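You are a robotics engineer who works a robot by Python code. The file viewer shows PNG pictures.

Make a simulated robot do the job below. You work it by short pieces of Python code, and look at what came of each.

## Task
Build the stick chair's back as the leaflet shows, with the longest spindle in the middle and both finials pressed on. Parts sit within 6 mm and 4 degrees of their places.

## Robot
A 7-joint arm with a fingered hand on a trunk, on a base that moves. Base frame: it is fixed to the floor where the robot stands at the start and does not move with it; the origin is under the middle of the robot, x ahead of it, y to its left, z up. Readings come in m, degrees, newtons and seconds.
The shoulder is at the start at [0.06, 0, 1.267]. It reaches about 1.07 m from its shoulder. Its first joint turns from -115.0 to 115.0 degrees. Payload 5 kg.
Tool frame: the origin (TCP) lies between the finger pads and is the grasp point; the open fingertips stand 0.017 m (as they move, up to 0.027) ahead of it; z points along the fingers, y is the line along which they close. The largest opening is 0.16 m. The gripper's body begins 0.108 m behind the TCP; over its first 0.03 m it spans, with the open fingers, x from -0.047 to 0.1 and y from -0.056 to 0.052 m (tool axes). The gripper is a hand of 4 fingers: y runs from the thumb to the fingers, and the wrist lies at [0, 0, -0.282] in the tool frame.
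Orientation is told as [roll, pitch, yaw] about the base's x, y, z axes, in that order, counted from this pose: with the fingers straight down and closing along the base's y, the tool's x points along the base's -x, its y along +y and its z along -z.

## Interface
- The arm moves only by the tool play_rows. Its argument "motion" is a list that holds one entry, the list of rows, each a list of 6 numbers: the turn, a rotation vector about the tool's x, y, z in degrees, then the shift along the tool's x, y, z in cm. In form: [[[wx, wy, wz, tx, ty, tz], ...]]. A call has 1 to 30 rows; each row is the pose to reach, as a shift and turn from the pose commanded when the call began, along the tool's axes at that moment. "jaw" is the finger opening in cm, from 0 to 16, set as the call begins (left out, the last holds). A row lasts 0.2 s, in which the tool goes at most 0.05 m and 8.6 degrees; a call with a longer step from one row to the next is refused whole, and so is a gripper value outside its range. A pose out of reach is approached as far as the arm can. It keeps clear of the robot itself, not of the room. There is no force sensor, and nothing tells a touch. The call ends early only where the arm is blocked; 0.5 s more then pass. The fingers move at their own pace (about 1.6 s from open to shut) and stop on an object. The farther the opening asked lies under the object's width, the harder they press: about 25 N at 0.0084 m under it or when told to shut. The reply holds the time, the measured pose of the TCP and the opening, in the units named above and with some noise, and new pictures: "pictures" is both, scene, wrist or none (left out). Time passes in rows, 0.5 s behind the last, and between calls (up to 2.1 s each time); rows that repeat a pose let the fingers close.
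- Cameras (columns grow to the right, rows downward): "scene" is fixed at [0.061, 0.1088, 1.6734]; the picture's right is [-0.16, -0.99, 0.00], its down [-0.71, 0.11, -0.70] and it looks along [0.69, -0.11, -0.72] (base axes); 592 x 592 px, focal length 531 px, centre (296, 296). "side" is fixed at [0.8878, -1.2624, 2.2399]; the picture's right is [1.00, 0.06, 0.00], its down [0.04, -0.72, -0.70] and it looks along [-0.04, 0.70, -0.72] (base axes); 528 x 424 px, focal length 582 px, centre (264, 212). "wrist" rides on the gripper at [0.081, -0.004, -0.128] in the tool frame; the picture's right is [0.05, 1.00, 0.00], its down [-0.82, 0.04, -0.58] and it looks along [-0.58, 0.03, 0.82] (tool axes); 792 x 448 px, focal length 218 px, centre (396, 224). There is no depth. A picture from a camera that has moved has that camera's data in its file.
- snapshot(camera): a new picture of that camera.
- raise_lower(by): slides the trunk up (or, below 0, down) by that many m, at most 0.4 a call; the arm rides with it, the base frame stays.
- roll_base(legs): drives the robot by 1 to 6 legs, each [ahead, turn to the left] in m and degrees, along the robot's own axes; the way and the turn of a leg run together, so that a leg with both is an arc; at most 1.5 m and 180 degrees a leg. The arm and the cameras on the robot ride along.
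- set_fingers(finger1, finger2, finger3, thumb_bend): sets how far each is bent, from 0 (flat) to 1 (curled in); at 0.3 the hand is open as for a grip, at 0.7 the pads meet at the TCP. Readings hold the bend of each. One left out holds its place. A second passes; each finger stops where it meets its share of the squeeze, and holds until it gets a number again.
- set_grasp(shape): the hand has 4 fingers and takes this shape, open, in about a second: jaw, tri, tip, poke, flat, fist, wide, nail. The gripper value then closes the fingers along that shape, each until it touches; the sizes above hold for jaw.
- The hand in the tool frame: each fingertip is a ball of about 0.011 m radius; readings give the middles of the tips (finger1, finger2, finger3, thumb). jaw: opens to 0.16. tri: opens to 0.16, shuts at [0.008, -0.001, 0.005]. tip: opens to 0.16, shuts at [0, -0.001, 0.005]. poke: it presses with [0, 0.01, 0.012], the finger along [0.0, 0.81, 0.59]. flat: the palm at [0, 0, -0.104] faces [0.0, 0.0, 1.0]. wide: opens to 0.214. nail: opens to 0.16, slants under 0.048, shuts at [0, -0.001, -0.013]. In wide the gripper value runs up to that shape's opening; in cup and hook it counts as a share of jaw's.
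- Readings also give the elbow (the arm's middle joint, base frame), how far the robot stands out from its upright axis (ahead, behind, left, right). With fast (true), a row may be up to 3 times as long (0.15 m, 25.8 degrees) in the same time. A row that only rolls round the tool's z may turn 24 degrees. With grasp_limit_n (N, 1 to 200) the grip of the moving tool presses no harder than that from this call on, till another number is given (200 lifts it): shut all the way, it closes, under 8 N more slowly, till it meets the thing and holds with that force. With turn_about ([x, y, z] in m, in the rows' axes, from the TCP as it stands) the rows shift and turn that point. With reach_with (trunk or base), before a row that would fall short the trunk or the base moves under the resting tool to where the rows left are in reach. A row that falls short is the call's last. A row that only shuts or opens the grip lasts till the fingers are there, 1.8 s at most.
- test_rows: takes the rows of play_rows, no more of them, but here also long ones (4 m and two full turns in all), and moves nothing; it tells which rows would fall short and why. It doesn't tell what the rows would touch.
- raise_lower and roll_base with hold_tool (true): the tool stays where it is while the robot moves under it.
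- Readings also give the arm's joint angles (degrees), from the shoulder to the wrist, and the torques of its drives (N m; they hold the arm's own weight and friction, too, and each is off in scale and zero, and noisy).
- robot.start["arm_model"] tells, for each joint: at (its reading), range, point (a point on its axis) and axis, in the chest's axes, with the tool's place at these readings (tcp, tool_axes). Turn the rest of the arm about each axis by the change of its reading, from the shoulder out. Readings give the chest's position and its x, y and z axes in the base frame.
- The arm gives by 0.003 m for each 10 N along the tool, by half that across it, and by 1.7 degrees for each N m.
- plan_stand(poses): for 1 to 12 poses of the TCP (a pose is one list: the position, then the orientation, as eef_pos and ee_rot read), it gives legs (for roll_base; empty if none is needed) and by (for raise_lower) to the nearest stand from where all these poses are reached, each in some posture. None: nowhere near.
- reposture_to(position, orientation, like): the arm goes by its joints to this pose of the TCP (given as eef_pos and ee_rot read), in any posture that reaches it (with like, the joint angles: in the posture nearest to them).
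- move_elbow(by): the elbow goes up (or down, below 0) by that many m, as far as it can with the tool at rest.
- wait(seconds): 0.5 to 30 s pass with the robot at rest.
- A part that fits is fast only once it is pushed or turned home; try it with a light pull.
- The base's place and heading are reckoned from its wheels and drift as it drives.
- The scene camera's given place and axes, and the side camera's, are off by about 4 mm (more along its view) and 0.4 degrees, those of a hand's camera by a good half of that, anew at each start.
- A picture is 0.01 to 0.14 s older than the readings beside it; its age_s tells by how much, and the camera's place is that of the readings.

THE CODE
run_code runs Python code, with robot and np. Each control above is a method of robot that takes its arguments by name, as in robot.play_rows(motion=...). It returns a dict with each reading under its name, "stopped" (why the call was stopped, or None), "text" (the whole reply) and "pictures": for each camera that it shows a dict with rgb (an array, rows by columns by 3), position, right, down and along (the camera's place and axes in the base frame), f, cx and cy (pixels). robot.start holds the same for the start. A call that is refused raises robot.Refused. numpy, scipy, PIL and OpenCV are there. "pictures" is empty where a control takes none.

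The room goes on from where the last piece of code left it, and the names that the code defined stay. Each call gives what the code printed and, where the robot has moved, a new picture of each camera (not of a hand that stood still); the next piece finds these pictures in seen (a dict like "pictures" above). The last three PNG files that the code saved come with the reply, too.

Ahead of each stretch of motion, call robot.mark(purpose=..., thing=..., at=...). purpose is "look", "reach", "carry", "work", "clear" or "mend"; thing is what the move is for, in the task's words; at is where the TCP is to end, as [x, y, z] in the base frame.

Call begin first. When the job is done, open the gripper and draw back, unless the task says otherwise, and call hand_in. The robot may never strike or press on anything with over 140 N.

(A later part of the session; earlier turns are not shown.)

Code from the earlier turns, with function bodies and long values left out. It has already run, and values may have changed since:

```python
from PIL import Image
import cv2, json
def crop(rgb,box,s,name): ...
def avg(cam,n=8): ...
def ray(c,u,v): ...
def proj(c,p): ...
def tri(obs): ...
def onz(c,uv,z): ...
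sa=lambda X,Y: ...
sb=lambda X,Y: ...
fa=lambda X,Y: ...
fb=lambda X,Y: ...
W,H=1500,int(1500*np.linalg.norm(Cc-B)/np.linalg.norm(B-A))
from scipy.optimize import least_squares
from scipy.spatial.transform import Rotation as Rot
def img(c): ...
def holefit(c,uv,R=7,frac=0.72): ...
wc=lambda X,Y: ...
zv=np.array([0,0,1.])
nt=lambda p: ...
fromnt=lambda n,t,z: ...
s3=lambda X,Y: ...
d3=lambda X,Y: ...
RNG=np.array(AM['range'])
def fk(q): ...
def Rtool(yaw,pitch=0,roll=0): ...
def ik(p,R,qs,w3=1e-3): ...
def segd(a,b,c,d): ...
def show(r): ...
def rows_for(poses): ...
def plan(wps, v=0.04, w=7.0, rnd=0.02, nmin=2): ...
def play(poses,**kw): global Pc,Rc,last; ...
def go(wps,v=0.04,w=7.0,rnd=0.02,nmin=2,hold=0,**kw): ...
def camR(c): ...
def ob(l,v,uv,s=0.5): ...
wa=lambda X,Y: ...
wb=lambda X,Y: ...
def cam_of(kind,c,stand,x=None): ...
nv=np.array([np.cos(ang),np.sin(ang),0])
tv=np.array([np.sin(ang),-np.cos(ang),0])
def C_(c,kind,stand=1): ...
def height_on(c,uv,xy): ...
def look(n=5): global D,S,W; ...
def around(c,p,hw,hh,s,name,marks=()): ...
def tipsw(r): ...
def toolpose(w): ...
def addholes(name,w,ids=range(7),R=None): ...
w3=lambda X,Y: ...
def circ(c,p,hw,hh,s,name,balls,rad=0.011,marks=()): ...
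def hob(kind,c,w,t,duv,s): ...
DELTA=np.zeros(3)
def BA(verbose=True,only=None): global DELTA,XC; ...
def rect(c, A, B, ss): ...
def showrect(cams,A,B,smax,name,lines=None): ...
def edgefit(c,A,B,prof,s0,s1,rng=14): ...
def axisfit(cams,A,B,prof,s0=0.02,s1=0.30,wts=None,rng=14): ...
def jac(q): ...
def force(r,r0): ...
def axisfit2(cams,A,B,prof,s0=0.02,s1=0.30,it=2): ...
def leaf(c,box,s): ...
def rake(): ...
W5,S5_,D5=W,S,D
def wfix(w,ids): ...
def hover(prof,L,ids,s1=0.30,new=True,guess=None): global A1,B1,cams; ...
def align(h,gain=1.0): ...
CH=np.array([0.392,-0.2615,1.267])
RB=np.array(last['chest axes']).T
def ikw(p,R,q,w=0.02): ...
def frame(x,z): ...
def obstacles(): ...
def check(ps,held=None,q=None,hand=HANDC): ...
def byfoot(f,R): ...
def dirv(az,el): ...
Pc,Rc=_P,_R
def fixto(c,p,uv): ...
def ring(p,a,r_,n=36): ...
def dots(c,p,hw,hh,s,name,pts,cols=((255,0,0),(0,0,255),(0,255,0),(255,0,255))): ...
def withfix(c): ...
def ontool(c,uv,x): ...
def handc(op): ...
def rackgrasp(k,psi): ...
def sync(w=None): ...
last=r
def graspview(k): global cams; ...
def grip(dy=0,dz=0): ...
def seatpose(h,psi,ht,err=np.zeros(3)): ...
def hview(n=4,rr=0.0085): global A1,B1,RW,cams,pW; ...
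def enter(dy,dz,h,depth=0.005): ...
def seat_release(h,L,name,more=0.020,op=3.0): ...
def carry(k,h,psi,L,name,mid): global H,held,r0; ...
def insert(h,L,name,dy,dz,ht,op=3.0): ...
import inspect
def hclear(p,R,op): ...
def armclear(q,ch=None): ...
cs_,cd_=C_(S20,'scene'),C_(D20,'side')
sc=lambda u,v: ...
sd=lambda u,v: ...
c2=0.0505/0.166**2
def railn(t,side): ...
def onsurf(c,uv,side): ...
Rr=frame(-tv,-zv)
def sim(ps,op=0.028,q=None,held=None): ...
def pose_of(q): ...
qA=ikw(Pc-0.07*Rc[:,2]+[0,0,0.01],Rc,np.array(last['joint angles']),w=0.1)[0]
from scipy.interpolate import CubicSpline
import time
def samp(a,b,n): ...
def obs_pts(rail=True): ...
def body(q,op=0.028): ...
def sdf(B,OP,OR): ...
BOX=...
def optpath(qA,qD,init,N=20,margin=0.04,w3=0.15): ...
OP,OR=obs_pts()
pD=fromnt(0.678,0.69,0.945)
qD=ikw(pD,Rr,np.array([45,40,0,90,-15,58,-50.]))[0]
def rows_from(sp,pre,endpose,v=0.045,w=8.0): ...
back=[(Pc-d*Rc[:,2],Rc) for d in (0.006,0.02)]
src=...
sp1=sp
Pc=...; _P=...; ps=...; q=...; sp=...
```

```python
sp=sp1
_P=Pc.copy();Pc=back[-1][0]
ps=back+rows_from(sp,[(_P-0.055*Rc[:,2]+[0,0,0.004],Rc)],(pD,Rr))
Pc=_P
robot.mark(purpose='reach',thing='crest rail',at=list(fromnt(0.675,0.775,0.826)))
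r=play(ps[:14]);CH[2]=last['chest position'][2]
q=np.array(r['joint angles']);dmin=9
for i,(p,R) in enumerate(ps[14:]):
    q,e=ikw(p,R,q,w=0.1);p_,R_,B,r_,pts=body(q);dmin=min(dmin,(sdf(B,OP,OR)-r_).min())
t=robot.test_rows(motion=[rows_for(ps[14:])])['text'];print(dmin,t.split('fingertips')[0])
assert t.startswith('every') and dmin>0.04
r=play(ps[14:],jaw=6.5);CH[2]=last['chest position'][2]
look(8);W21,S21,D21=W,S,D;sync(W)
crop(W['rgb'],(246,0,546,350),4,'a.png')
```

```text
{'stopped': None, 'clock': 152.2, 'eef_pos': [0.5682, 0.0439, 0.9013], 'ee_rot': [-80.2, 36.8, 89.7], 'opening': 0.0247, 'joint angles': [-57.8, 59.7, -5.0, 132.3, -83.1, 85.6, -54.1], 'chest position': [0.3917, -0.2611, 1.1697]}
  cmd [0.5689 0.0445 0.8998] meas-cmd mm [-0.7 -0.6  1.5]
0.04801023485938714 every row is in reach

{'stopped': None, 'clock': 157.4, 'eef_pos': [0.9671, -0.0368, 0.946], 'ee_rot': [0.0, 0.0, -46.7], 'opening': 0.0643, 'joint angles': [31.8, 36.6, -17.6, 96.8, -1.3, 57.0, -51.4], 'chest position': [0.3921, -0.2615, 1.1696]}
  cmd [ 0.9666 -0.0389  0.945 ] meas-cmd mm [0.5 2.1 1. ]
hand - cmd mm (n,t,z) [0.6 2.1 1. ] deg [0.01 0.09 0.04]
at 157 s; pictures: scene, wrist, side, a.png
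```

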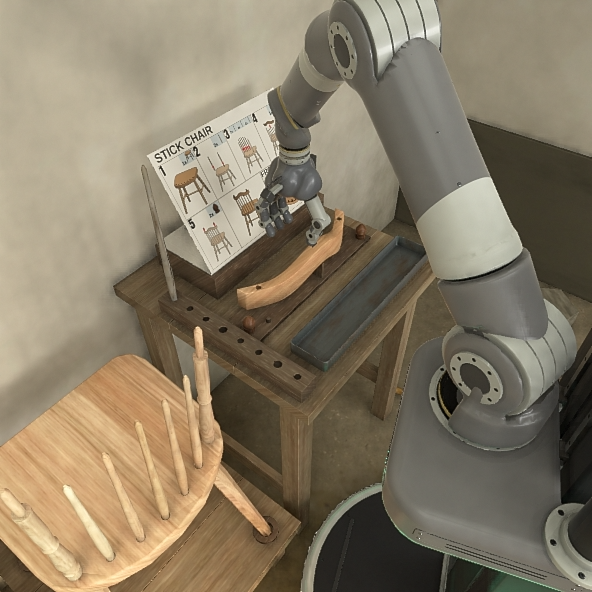

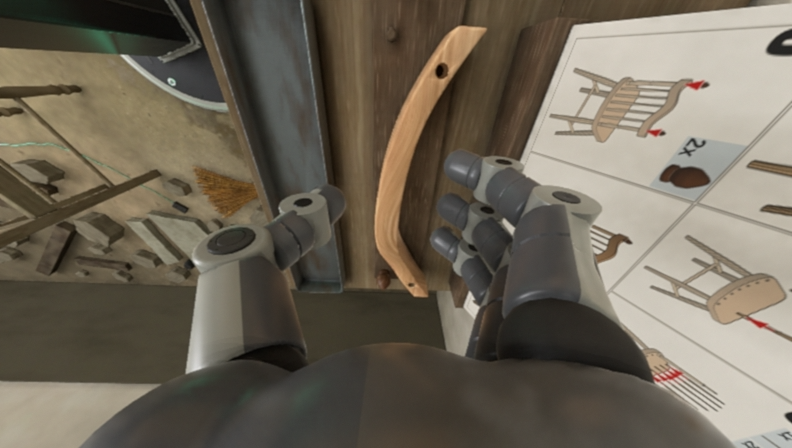

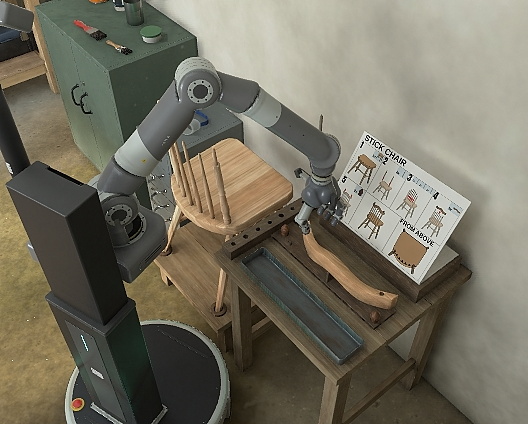

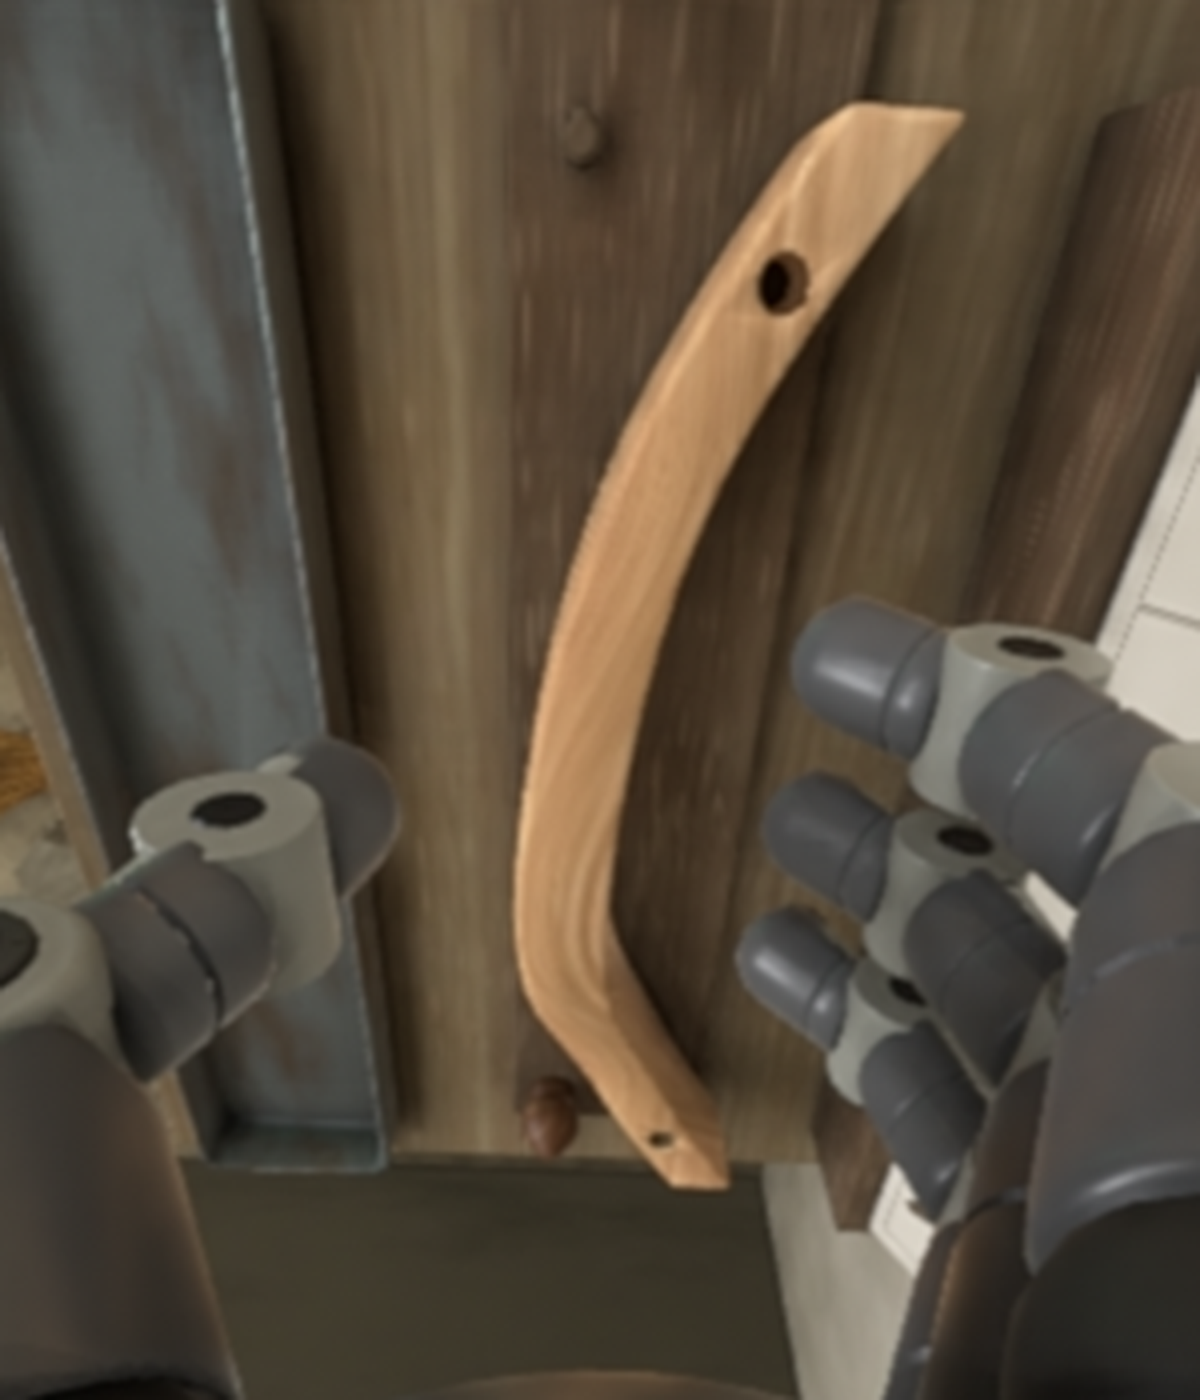

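```python
cw=C_(W21,'wrist');print(nt(cw['position']))
wc=lambda u,v:(246+u/4,v/4)
for nm,a,b,c in [('h0',sc(268,741),sd(299,234),wc(783,283)),('h1',sc(913,191),sd(961,798),wc(663,1139)),('e0 far',sc(97,753),sd(308,140),wc(967,114)),('e1 far',sc(886,105),sd(1105,810),wc(728,1189)),('e1 near',sc(948,135),sd(1045,855),wc(672,1189)),('F1',sc(1090,280),sd(898,995),wc(550,1117))]:
    p,e=tri([(cs_,a),(cd_,b),(cw,c)]);print(nm,nt(p).round(4),np.round(e,4),nt(onz(cw,c,p[2])).round(4))
def hump(u): return 0.05*np.cos(np.pi*np.minimum(abs(u),0.14)/0.28)**2
def railpts(u,dv,w,O,Rl):
    # local: x along t, y along n, z along holes; origin midway between the holes' tops
    L=np.stack([u,c2*(u**2-0.166**2)+dv,hump(u)+w],1);return O+L@Rl.T
h0=onz(cw,wc(783,283),0.8062);h1=onz(cw,wc(663,1139),0.8062);print(nt(h0),nt(h1))
O=(h0+h1)/2;ex=(h1-h0)/np.linalg.norm(h1-h0);u=np.linspace(-0.199,0.199,120)
out=[]
for rake in (0,5):
    ez=Rot.from_rotvec(np.radians(rake)*ex).apply(zv);Rl=np.array([ex,np.cross(ez,ex),ez]).T
    top=np.concatenate([railpts(u,s*0.015,0,O,Rl) for s in(-1,1)]);bot=np.concatenate([railpts(u,s*0.015,-0.055,O,Rl) for s in(-1,1)])
    dots(cw,h0,22,18,18,'t.png',[ring(h0,ez,0.007),ring(h0-0.055*ez,ez,0.007),top,bot]);out.append(np.array(Image.open('t.png')))
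    dots(cw,fromnt(0.70,0.715,0.83),70,150,4.5,f'r{rake}.png',[top,bot])
Image.fromarray(np.hstack(out)).save('a.png');Image.fromarray(np.hstack([np.array(Image.open(f'r{k}.png')) for k in (0,5)])).save('b.png')
import os
for f in ['t.png','r0.png','r5.png']: os.remove(f)
```

```text
[0.6756 0.6129 1.0759]
h0 [0.724  0.6101 0.8069] [0.0008 0.0009 0.0014] [0.7226 0.6104 0.8069]
h1 [0.7258 0.9405 0.8065] [0.0008 0.001  0.001 ] [0.7248 0.9409 0.8065]
e0 far [0.7603 0.576  0.806 ] [0.0006 0.0001 0.0005] [0.7598 0.5762 0.806 ]
e1 far [0.7604 0.9744 0.8069] [0.0012 0.0001 0.0011] [0.7606 0.9763 0.8069]
e1 near [0.7327 0.9739 0.8071] [0.0022 0.0014 0.0021] [0.7328 0.9775 0.8071]
F1 [0.6717 0.9692 0.7741] [0.0018 0.0007 0.0023] [0.6707 0.9661 0.7741]
[0.7227 0.6104 0.8062] [0.7248 0.9412 0.8062]
t.png [419  52] 18
r0.png [340  26] 4.5
t.png [419  52] 18
r5.png [340  26] 4.5
at 157 s; pictures: a.png, b.png
```

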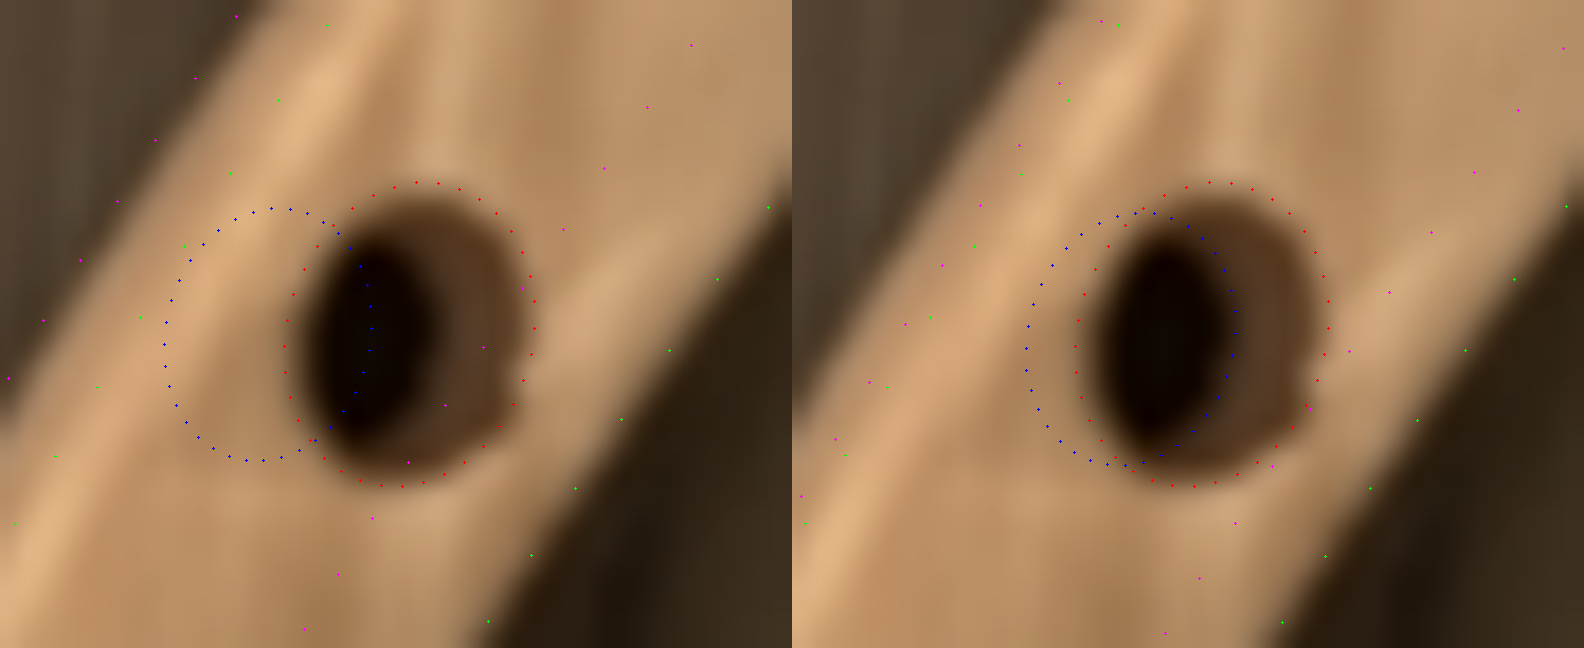

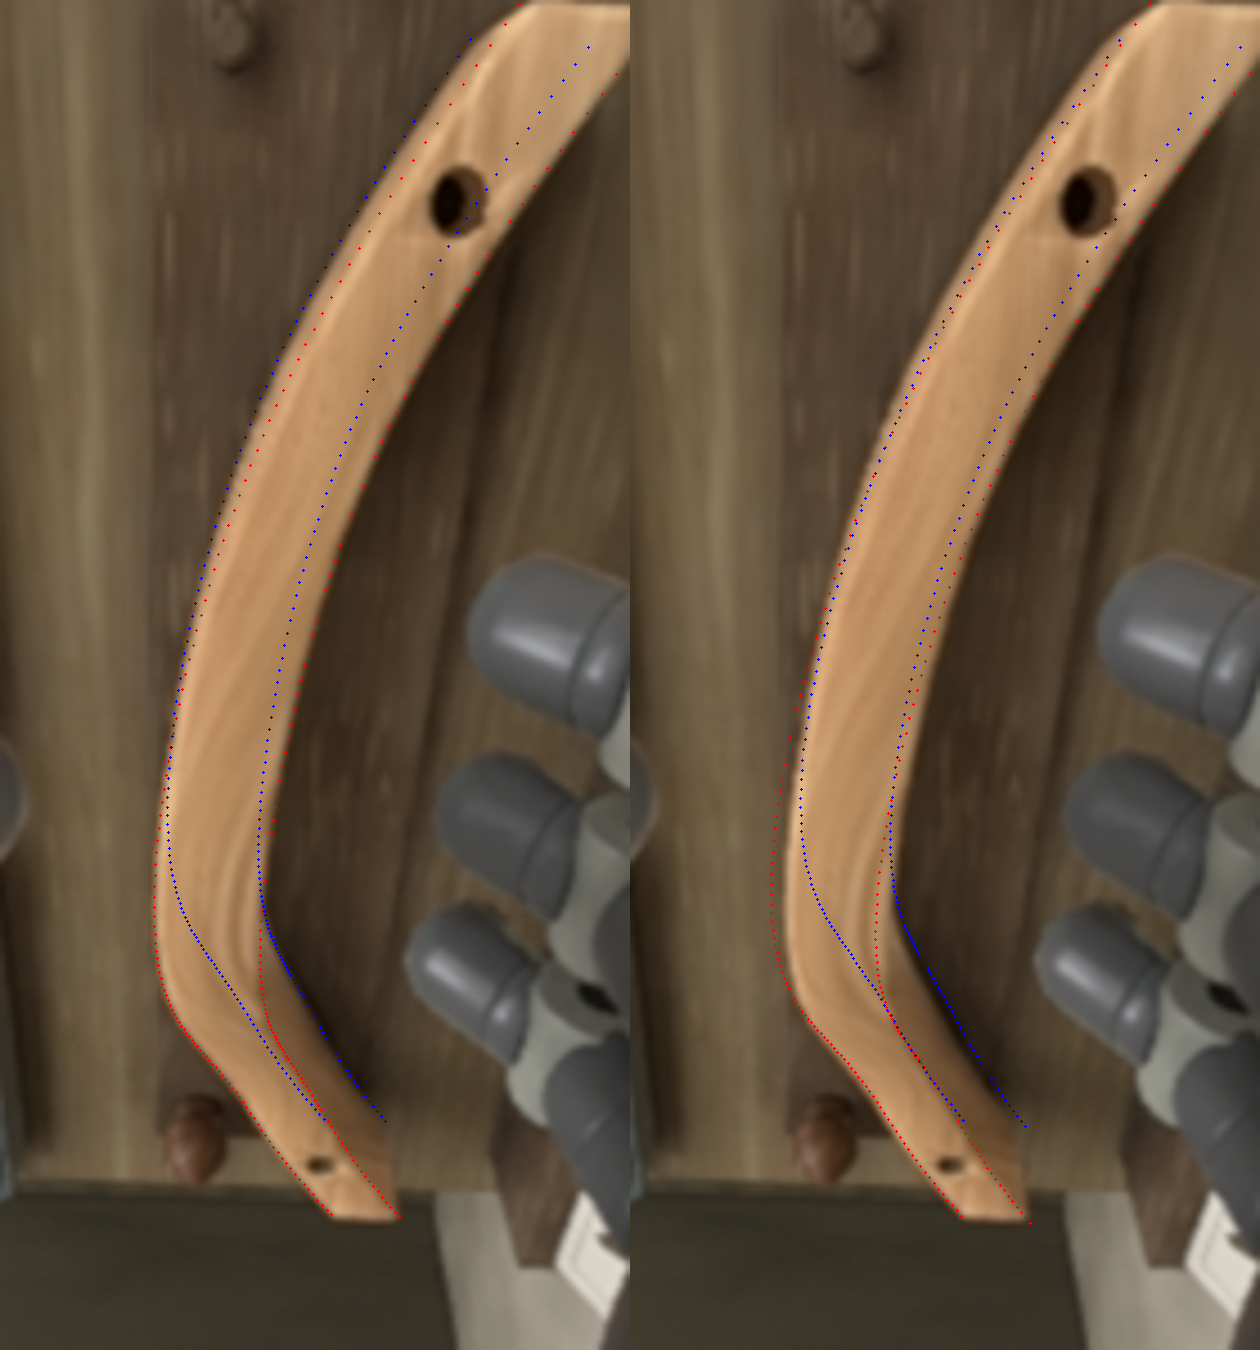

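```python
out=[]
for k in ['W0','W1','W2','W3','Wg','W4','Wb','W5','W6','W7','W8','W9','W21']:
    try:
        c=C_(globals()[k],'wrist')
    except Exception as e: print(k,e);continue
    d=nt(h0-c['position']);uv=proj(c,h0);print(k,nt(c['position']).round(3),np.degrees(np.arctan(d[:2]/-d[2])).round(1),uv.round())
    if 10<uv[0]<780 and 10<uv[1]<438 and (h0-c['position'])@c['along']>0:
        dots(c,h0,10,10,16,'t.png',[ring(h0,zv,0.0066)]);out.append(np.array(Image.open('t.png')))
while len(out)%4: out.append(out[0]*0)
Image.fromarray(np.vstack([np.hstack(out[i:i+4]) for i in range(0,len(out),4)])).save('a.png')
os.remove('t.png')
crop(W21['rgb'],(535,55,725,200),7,'b.png')
a=W21['f32'][52:88,419:463];Image.fromarray(np.clip(255*(a/120)**0.6,0,255).astype(np.uint8)).resize((44*24,36*24),Image.NEAREST).save('c.png')
```

```text
W0 [0.08  0.451 1.242] [55.9 20. ] [486. 297.]
t.png [476 286] 16
W1 [0.151 0.358 1.356] [46.1 24.6] [504. 251.]
t.png [493 241] 16
W2 [0.492 0.489 1.357] [22.7 12.5] [346. 174.]
t.png [335 164] 16
W3 [0.481 0.485 1.243] [29. 16.] [334. 198.]
t.png [323 187] 16
Wg [0.483 0.484 1.243] [28.7 16.1] [333. 197.]
t.png [322 186] 16
W4 [ 0.528 -0.03   1.181] [27.5 59.7] [ 36. 177.]
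t.png [ 26 167] 16
Wb [ 0.528 -0.024  1.09 ] [34.4 65.9] [-45. 200.]
W5 [0.638 0.482 1.24 ] [11.1 16.5] [324. 123.]
t.png [313 113] 16
W6 [0.561 0.226 1.177] [23.6 46. ] [437. 263.]
t.png [426 253] 16
W7 [0.555 0.226 1.138] [26.8 49.3] [435. 271.]
t.png [424 260] 16
W8 [0.566 0.347 0.893] [61.1 71.8] [-1138. -1483.]
W9 [0.477 0.226 0.903] [68.5 75.9] [486. 154.]
t.png [476 144] 16
W21 [0.676 0.613 1.076] [ 9.9 -0.5] [442.  71.]
t.png [431  60] 16
at 157 s; pictures: a.png, b.png, c.png
```

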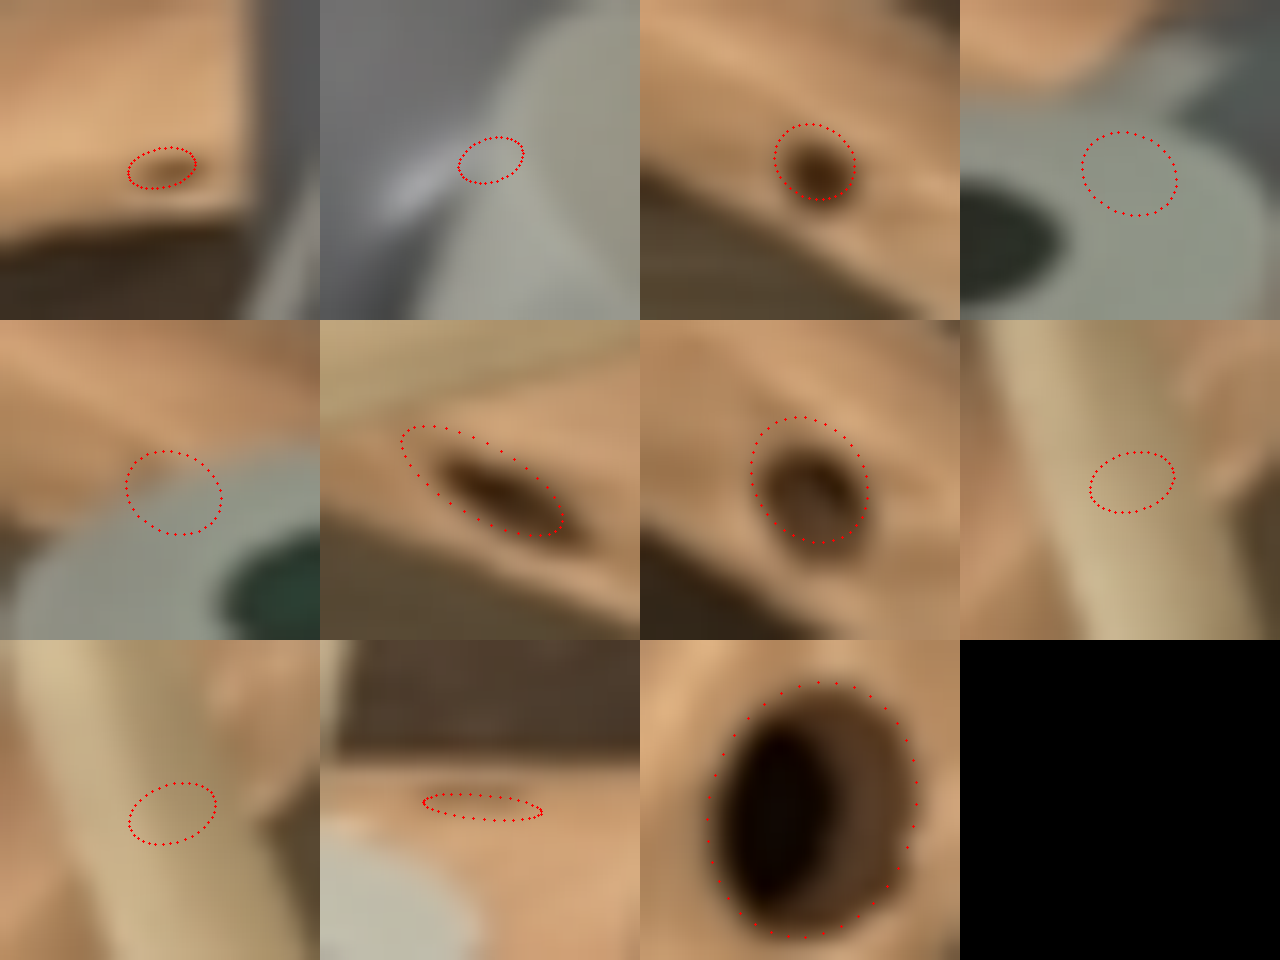

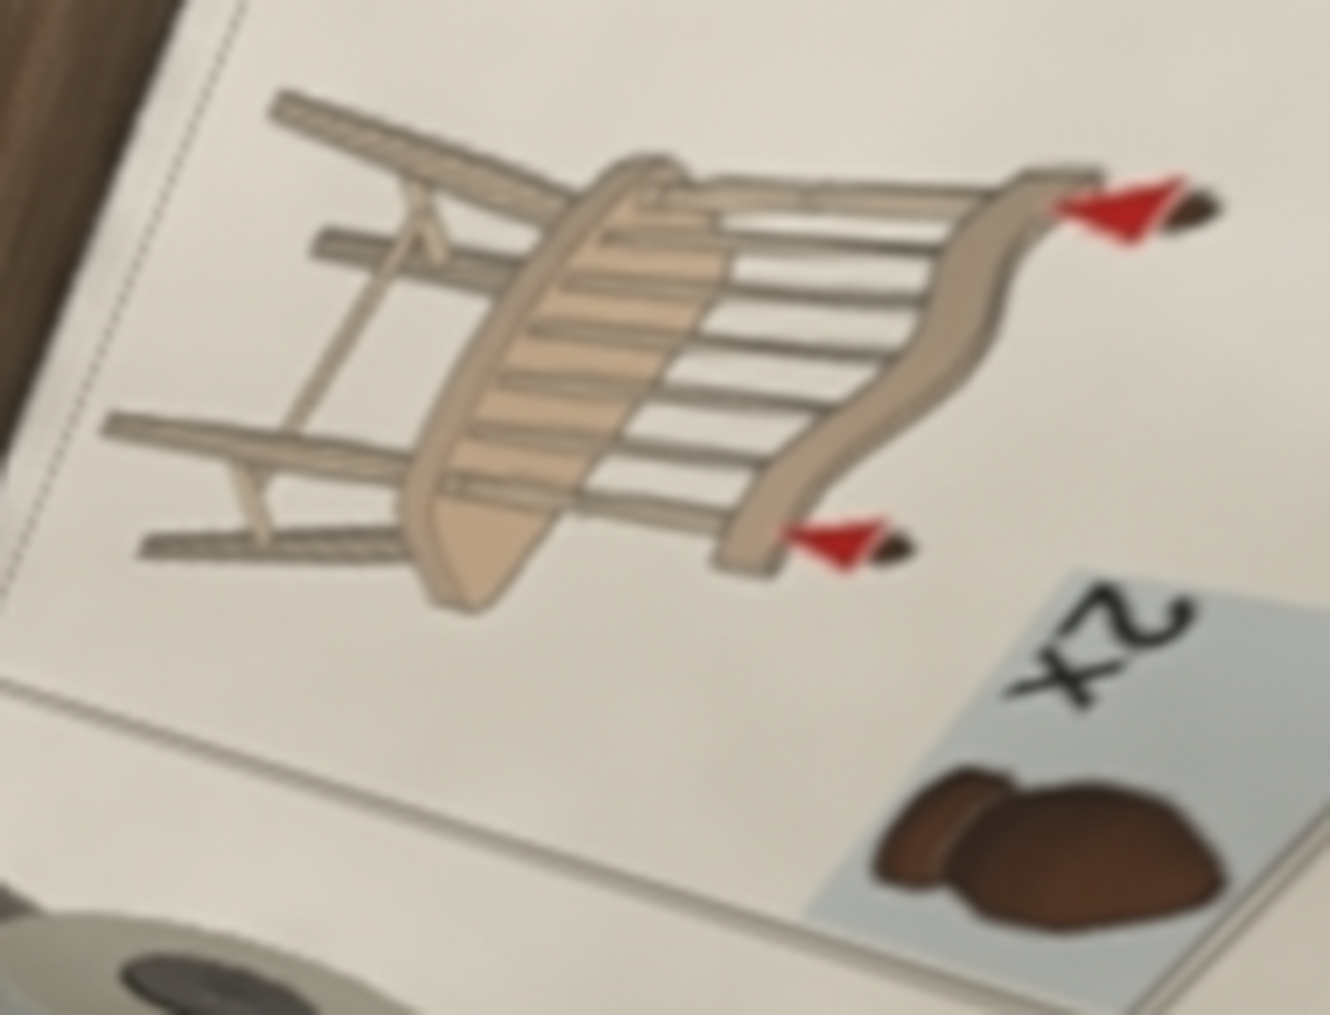

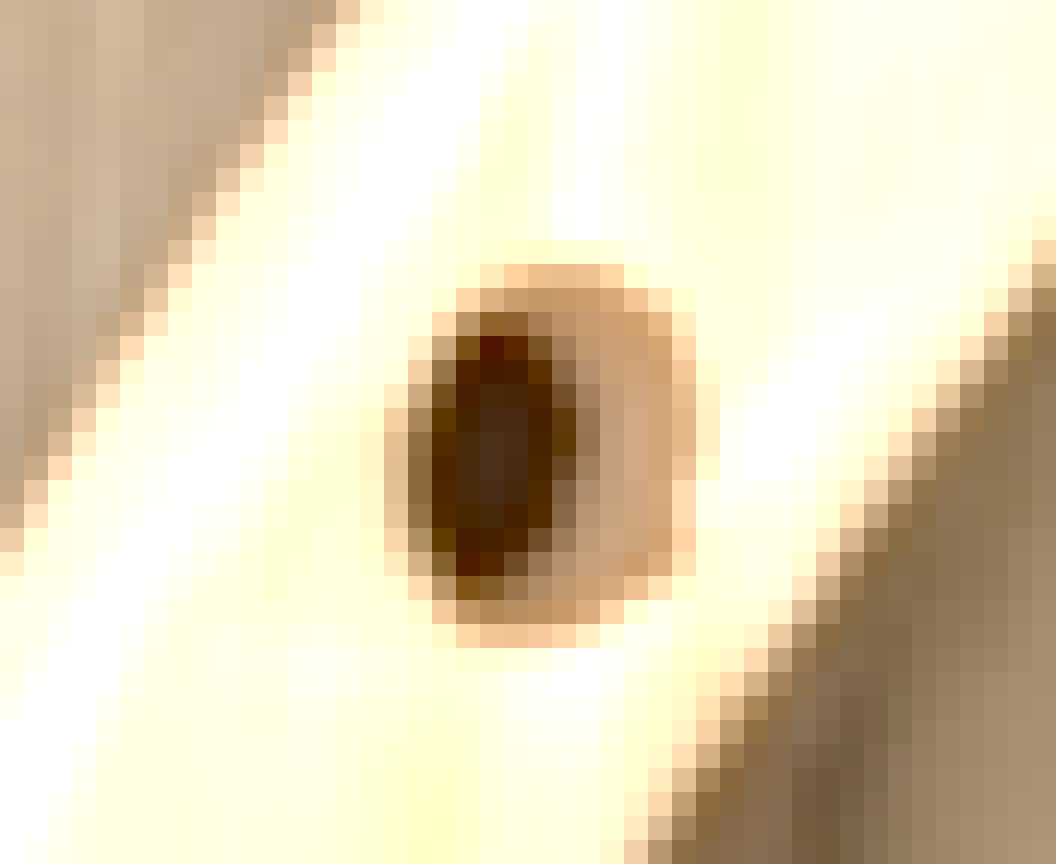

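```python
c5=C_(W5,'wrist');u,v=proj(c5,h0);x0,y0=int(u)-7,int(v)-7
print(W5['rgb'][y0:y0+16,x0:x0+15,0])
print(W21['rgb'][62:81,433:451,0])
hh=onz(c5,(x0+7+ (812-640)/16-10+0.0+ (int(u)-7-x0)+0,y0+7+(503-320)/16-10),0.8062);print(nt(hh))
ez5=Rot.from_rotvec(np.radians(5)*ex).apply(zv)
dots(c5,hh,9,9,50,'a.png',[ring(hh,zv,0.0066),ring(hh-0.028*zv,zv,0.0066),ring(hh-0.055*ez5,ez5,0.0066)])
```

```text
[[176 178 179 182 190 200 206 205 198 193 190 186 181 172 163]
 [176 178 178 175 175 186 199 206 204 198 194 189 184 177 172]
 [178 179 178 173 165 167 176 189 200 206 204 195 187 179 175]
 [177 180 182 177 168 162 164 174 192 205 209 202 194 186 181]
 [171 174 178 174 163 151 141 147 162 180 194 200 199 193 186]
 [163 167 171 169 150 121  99  94 104 133 166 182 188 191 190]
 [158 163 169 162 126  88  71  63  57  83 128 158 171 179 187]
 [161 167 175 165 117  75  71  69  57  54  97 145 168 173 179]
 [168 175 184 178 132  86  77  78  74  63  84 138 177 185 186]
 [173 180 190 191 160 109  83  84  87  83  91 136 179 189 190]
 [160 174 186 193 179 135  96  89  92  94 105 141 171 176 176]
 [121 147 165 179 181 160 125 103 102 104 120 149 164 165 165]
 [ 74 102 128 149 165 169 154 139 140 141 147 159 163 161 161]
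 [ 52  62  79 103 131 155 164 171 179 180 174 169 166 166 166]
 [ 50  49  51  63  91 126 151 170 184 192 191 182 175 173 174]
 [ 50  48  48  50  61  84 111 139 163 182 189 185 179 175 175]]
[[215 211 201 192 185 177 169 158 154 158 161 167 181 187 182 179 178 178]
 [218 205 193 189 179 162 142 120 107 105 107 124 155 175 180 182 181 180]
 [216 199 190 184 161 123  96  82  78  80  83  91 111 138 164 180 182 182]
 [208 193 185 167 124  73  47  47  60  72  80  84  86 104 143 177 183 182]
 [202 190 179 140  83  35  17  21  37  59  76  83  84  89 126 170 182 182]
 [196 185 166 113  52  18  15  15  22  46  70  81  85  85 112 156 177 186]
 [187 172 139  85  33  15  15  15  17  33  59  78  86  86 104 147 181 196]
 [175 154 113  61  23  15  15  15  15  24  52  77  87  87 101 145 188 204]
 [167 147 101  48  18  15  16  16  14  23  51  78  87  87 100 145 191 206]
 [165 147  99  45  17  15  16  15  15  29  56  79  87  87 108 156 193 203]
 [165 148 100  45  17  15  15  14  17  39  65  79  85  89 126 177 194 195]
 [167 150 104  51  18  15  15  14  19  44  70  81  85  88 127 177 186 186]
 [170 155 118  65  25  14  14  17  32  54  75  84  84  87 121 165 179 183]
 [173 163 136  90  42  17  19  32  52  69  80  83  82  97 134 168 178 182]
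 [176 170 158 123  73  38  41  54  66  76  82  90 108 134 159 172 175 177]
 [180 176 171 152 112  77  67  71  73  80  94 124 159 179 177 170 169 163]
 [187 182 179 170 151 125 110 109 113 124 143 171 188 188 174 164 159 144]
 [195 190 187 181 172 164 162 166 173 185 196 196 189 179 166 155 145 120]
 [192 188 186 181 177 178 184 191 197 203 206 196 181 169 158 144 123  89]]
[0.7251 0.6105 0.8062]
a.png [314 115] 50
at 157 s; pictures: a.png
```

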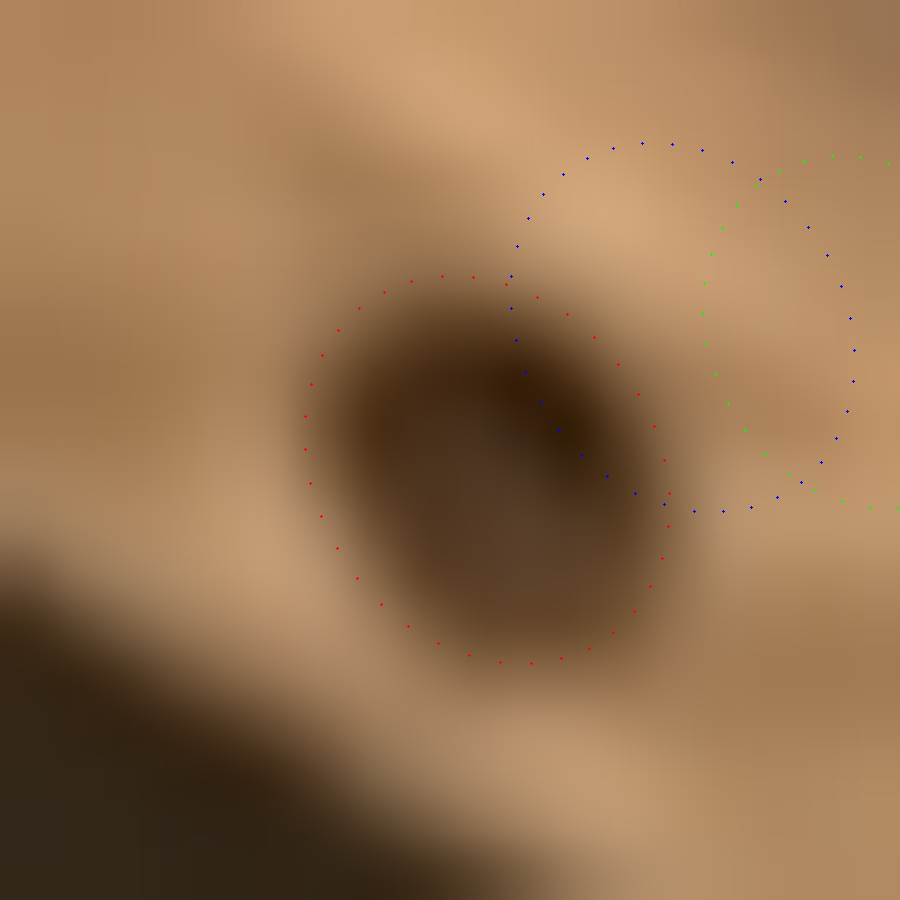

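```python
pW,RW=toolpose(W21);hand=pW+RW@DELTA
ey=np.cross(zv,ex);Rg=frame(-ex,-zv);print(Rg[:,1],ey)
mid_=O-0.0504*ey;tgt=np.r_[(mid_+0.0015*ey)[:2],0.832]
g=Pc+(tgt-hand);print(nt(tgt),nt(g),DELTA)
r=go([(g+[0,0,0.05]-0.008*ex,Rg),(g,Rg)],v=0.03,rnd=0.01)
look(6);W22,S22,D22=W,S,D;sync(W)
def railshow(O,Rl,name='a.png'):
    cw=C_(W,'wrist');u=np.linspace(-0.199,0.199,200)
    top=np.concatenate([railpts(u,s*0.015,0,O,Rl) for s in(-1,1)]);bot=np.concatenate([railpts(u,s*0.015,-0.055,O,Rl) for s in(-1,1)])
    hs=np.concatenate([ring(O+s*0.1657*Rl[:,0],Rl[:,2],0.0066) for s in (-1,1)])
    a=np.array(Image.fromarray(cw['rgb']).crop((296,0,536,360)).resize((960,1440),Image.BICUBIC))
    for P_,col in ((top,(255,0,0)),(bot,(0,0,255)),(hs,(0,255,0))):
        for q in (proj(cw,P_)-[296,0])*4:
            if abs(q).max()<5000: cv2.circle(a,(int(q[0]),int(q[1])),1,col,-1)
    Image.fromarray(a).save(name)
Rl=np.array([ex,ey,zv]).T;railshow(O,Rl)
```

```text
[0.7247 0.6891 0.    ] [ 0.7247  0.6891 -0.    ]
[0.6749 0.7761 0.832 ] [0.6742 0.7741 0.831 ] [-0.0006 -0.0013 -0.0013]
{'stopped': None, 'clock': 159.2, 'eef_pos': [1.0222, -0.1022, 0.8323], 'ee_rot': [-0.1, -0.1, -46.1], 'opening': 0.0643, 'joint angles': [42.4, 51.6, -14.3, 88.3, 3.7, 49.1, -58.1], 'chest position': [0.392, -0.2615, 1.1696]}
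  cmd [ 1.0214 -0.1027  0.831 ] meas-cmd mm [0.8 0.5 1.3]
hand - cmd mm (n,t,z) [0.  2.9 1. ] deg [0.04 0.01 0.32]
at 159 s; pictures: scene, wrist, side, a.png
```

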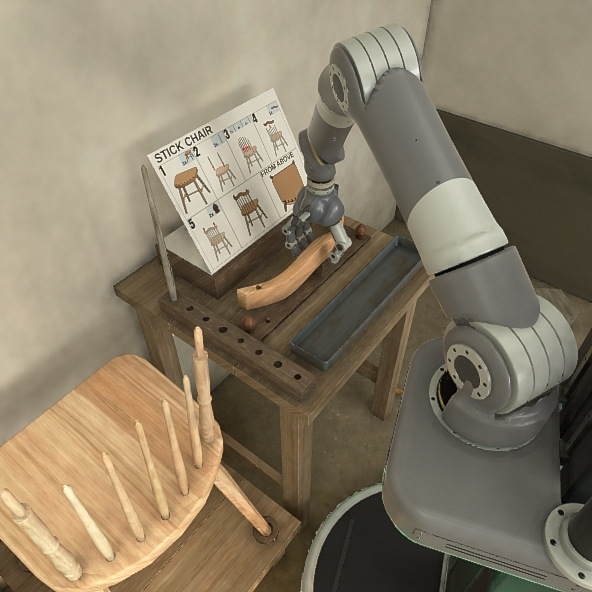

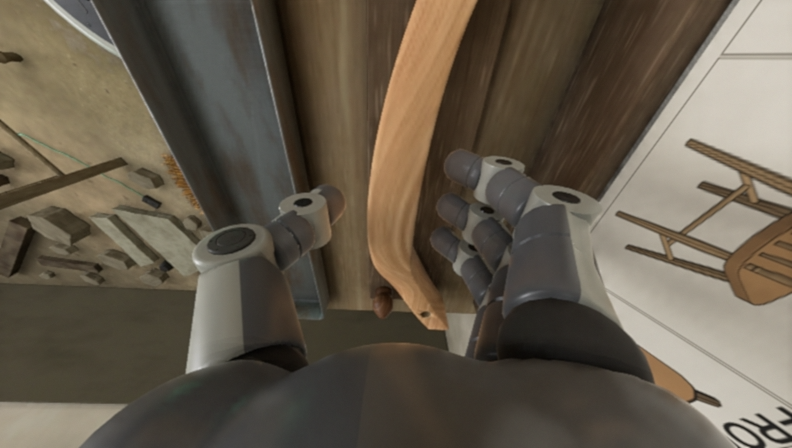

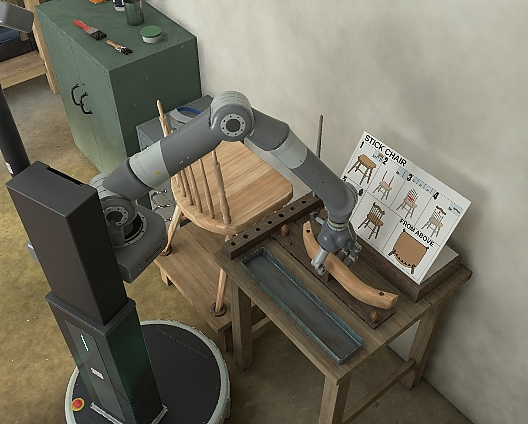

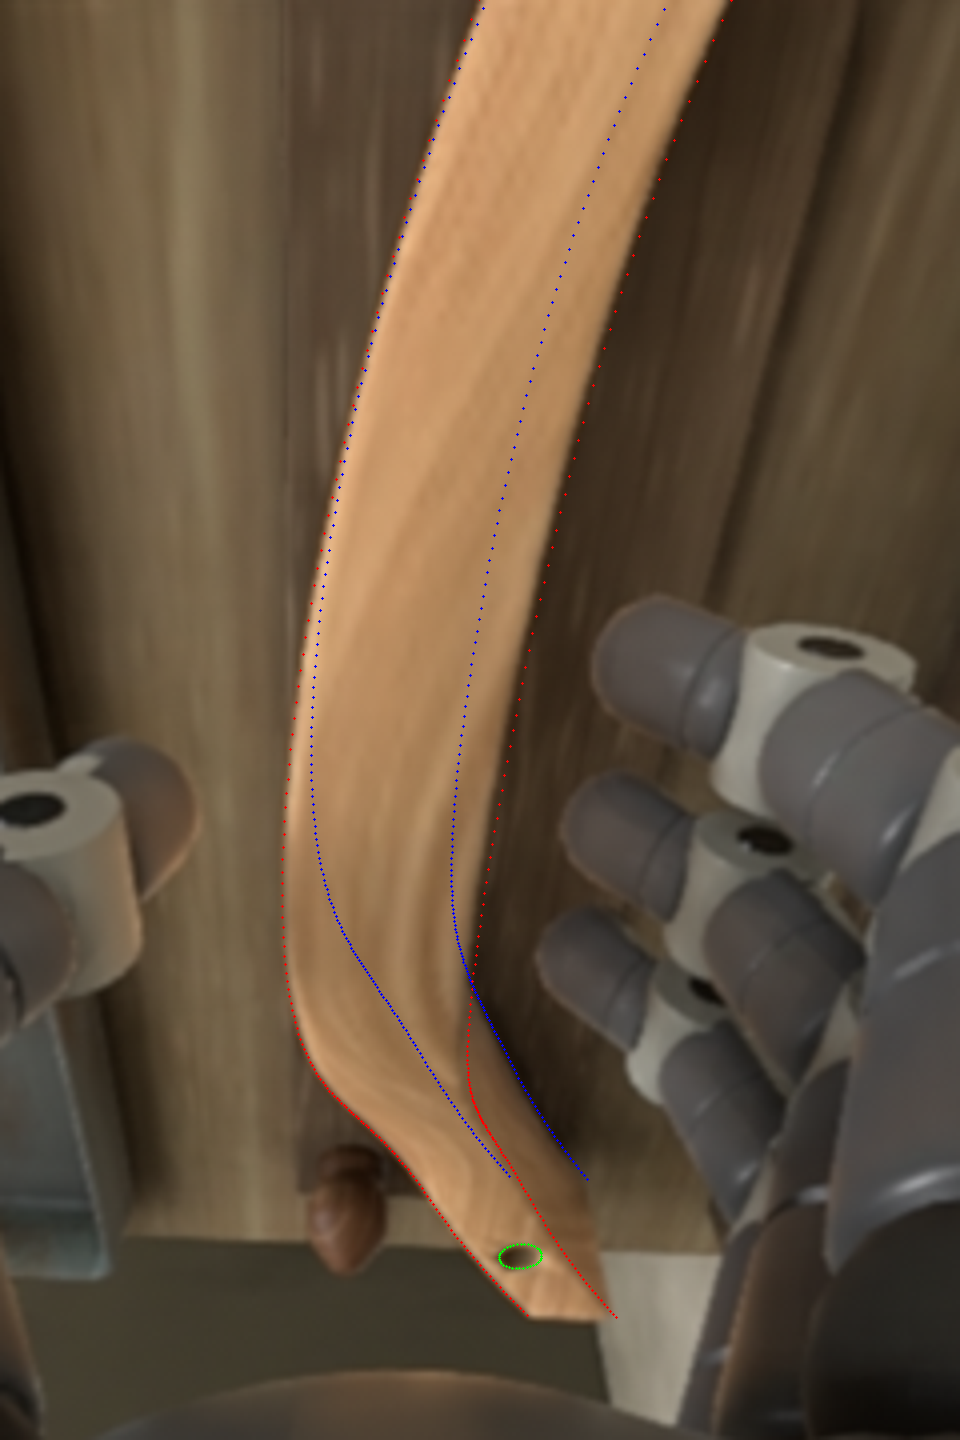

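```python
r=play([(Pc,Rc)],jaw=0);print(r['fingertips']);rg0=r
assert 0.02<r['opening']<0.035
look(4);W23=W
robot.mark(purpose='carry',thing='crest rail',at=list(fromnt(0.52,0.14,1.055)))
r=play([(Pc+[0,0,z],Rc) for z in (0.004,0.014,0.03,0.045)]);print(r['fingertips'],force(r,rg0))
look(8);W24,S24,D24=W,S,D
pW,RW=toolpose(W22);Oh=RW.T@(O-pW);Rh=RW.T@Rl
pW,RW=toolpose(W);railshow(pW+RW@Oh,RW@Rh)
```

```text
{'stopped': None, 'clock': 161.1, 'eef_pos': [1.0222, -0.1019, 0.8318], 'ee_rot': [-0.1, -0.1, -46.1], 'opening': 0.0252, 'joint angles': [42.4, 51.6, -14.2, 88.4, 3.8, 48.9, -58.1], 'chest position': [0.3921, -0.2618, 1.1694]}
  cmd [ 1.0214 -0.1027  0.831 ] meas-cmd mm [0.8 0.8 0.8]
[[0.0292, 0.0246, 0.0067], [0.0002, 0.0231, 0.0066], [-0.0297, 0.0242, 0.006], [-0.0002, -0.0228, 0.0037]]
{'stopped': None, 'clock': 162.5, 'eef_pos': [1.0204, -0.1007, 0.8764], 'ee_rot': [-0.2, -0.1, -46.2], 'opening': 0.0252, 'joint angles': [41.5, 47.2, -15.3, 89.1, 1.3, 53.5, -58.5], 'chest position': [0.3921, -0.2618, 1.1694]}
  cmd [ 1.0214 -0.1027  0.876 ] meas-cmd mm [-1.   2.   0.4]
[[0.0301, 0.0245, 0.0069], [0.0002, 0.0231, 0.0066], [-0.0297, 0.0242, 0.006], [0.0001, -0.0222, 0.0029]] (array([-2.7, -0.7, -2.7]), array([-0.8,  0.2, -0.7, -0.2, -0.2,  0.4,  0.1]))
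at 163 s; pictures: scene, wrist, side, a.png
```

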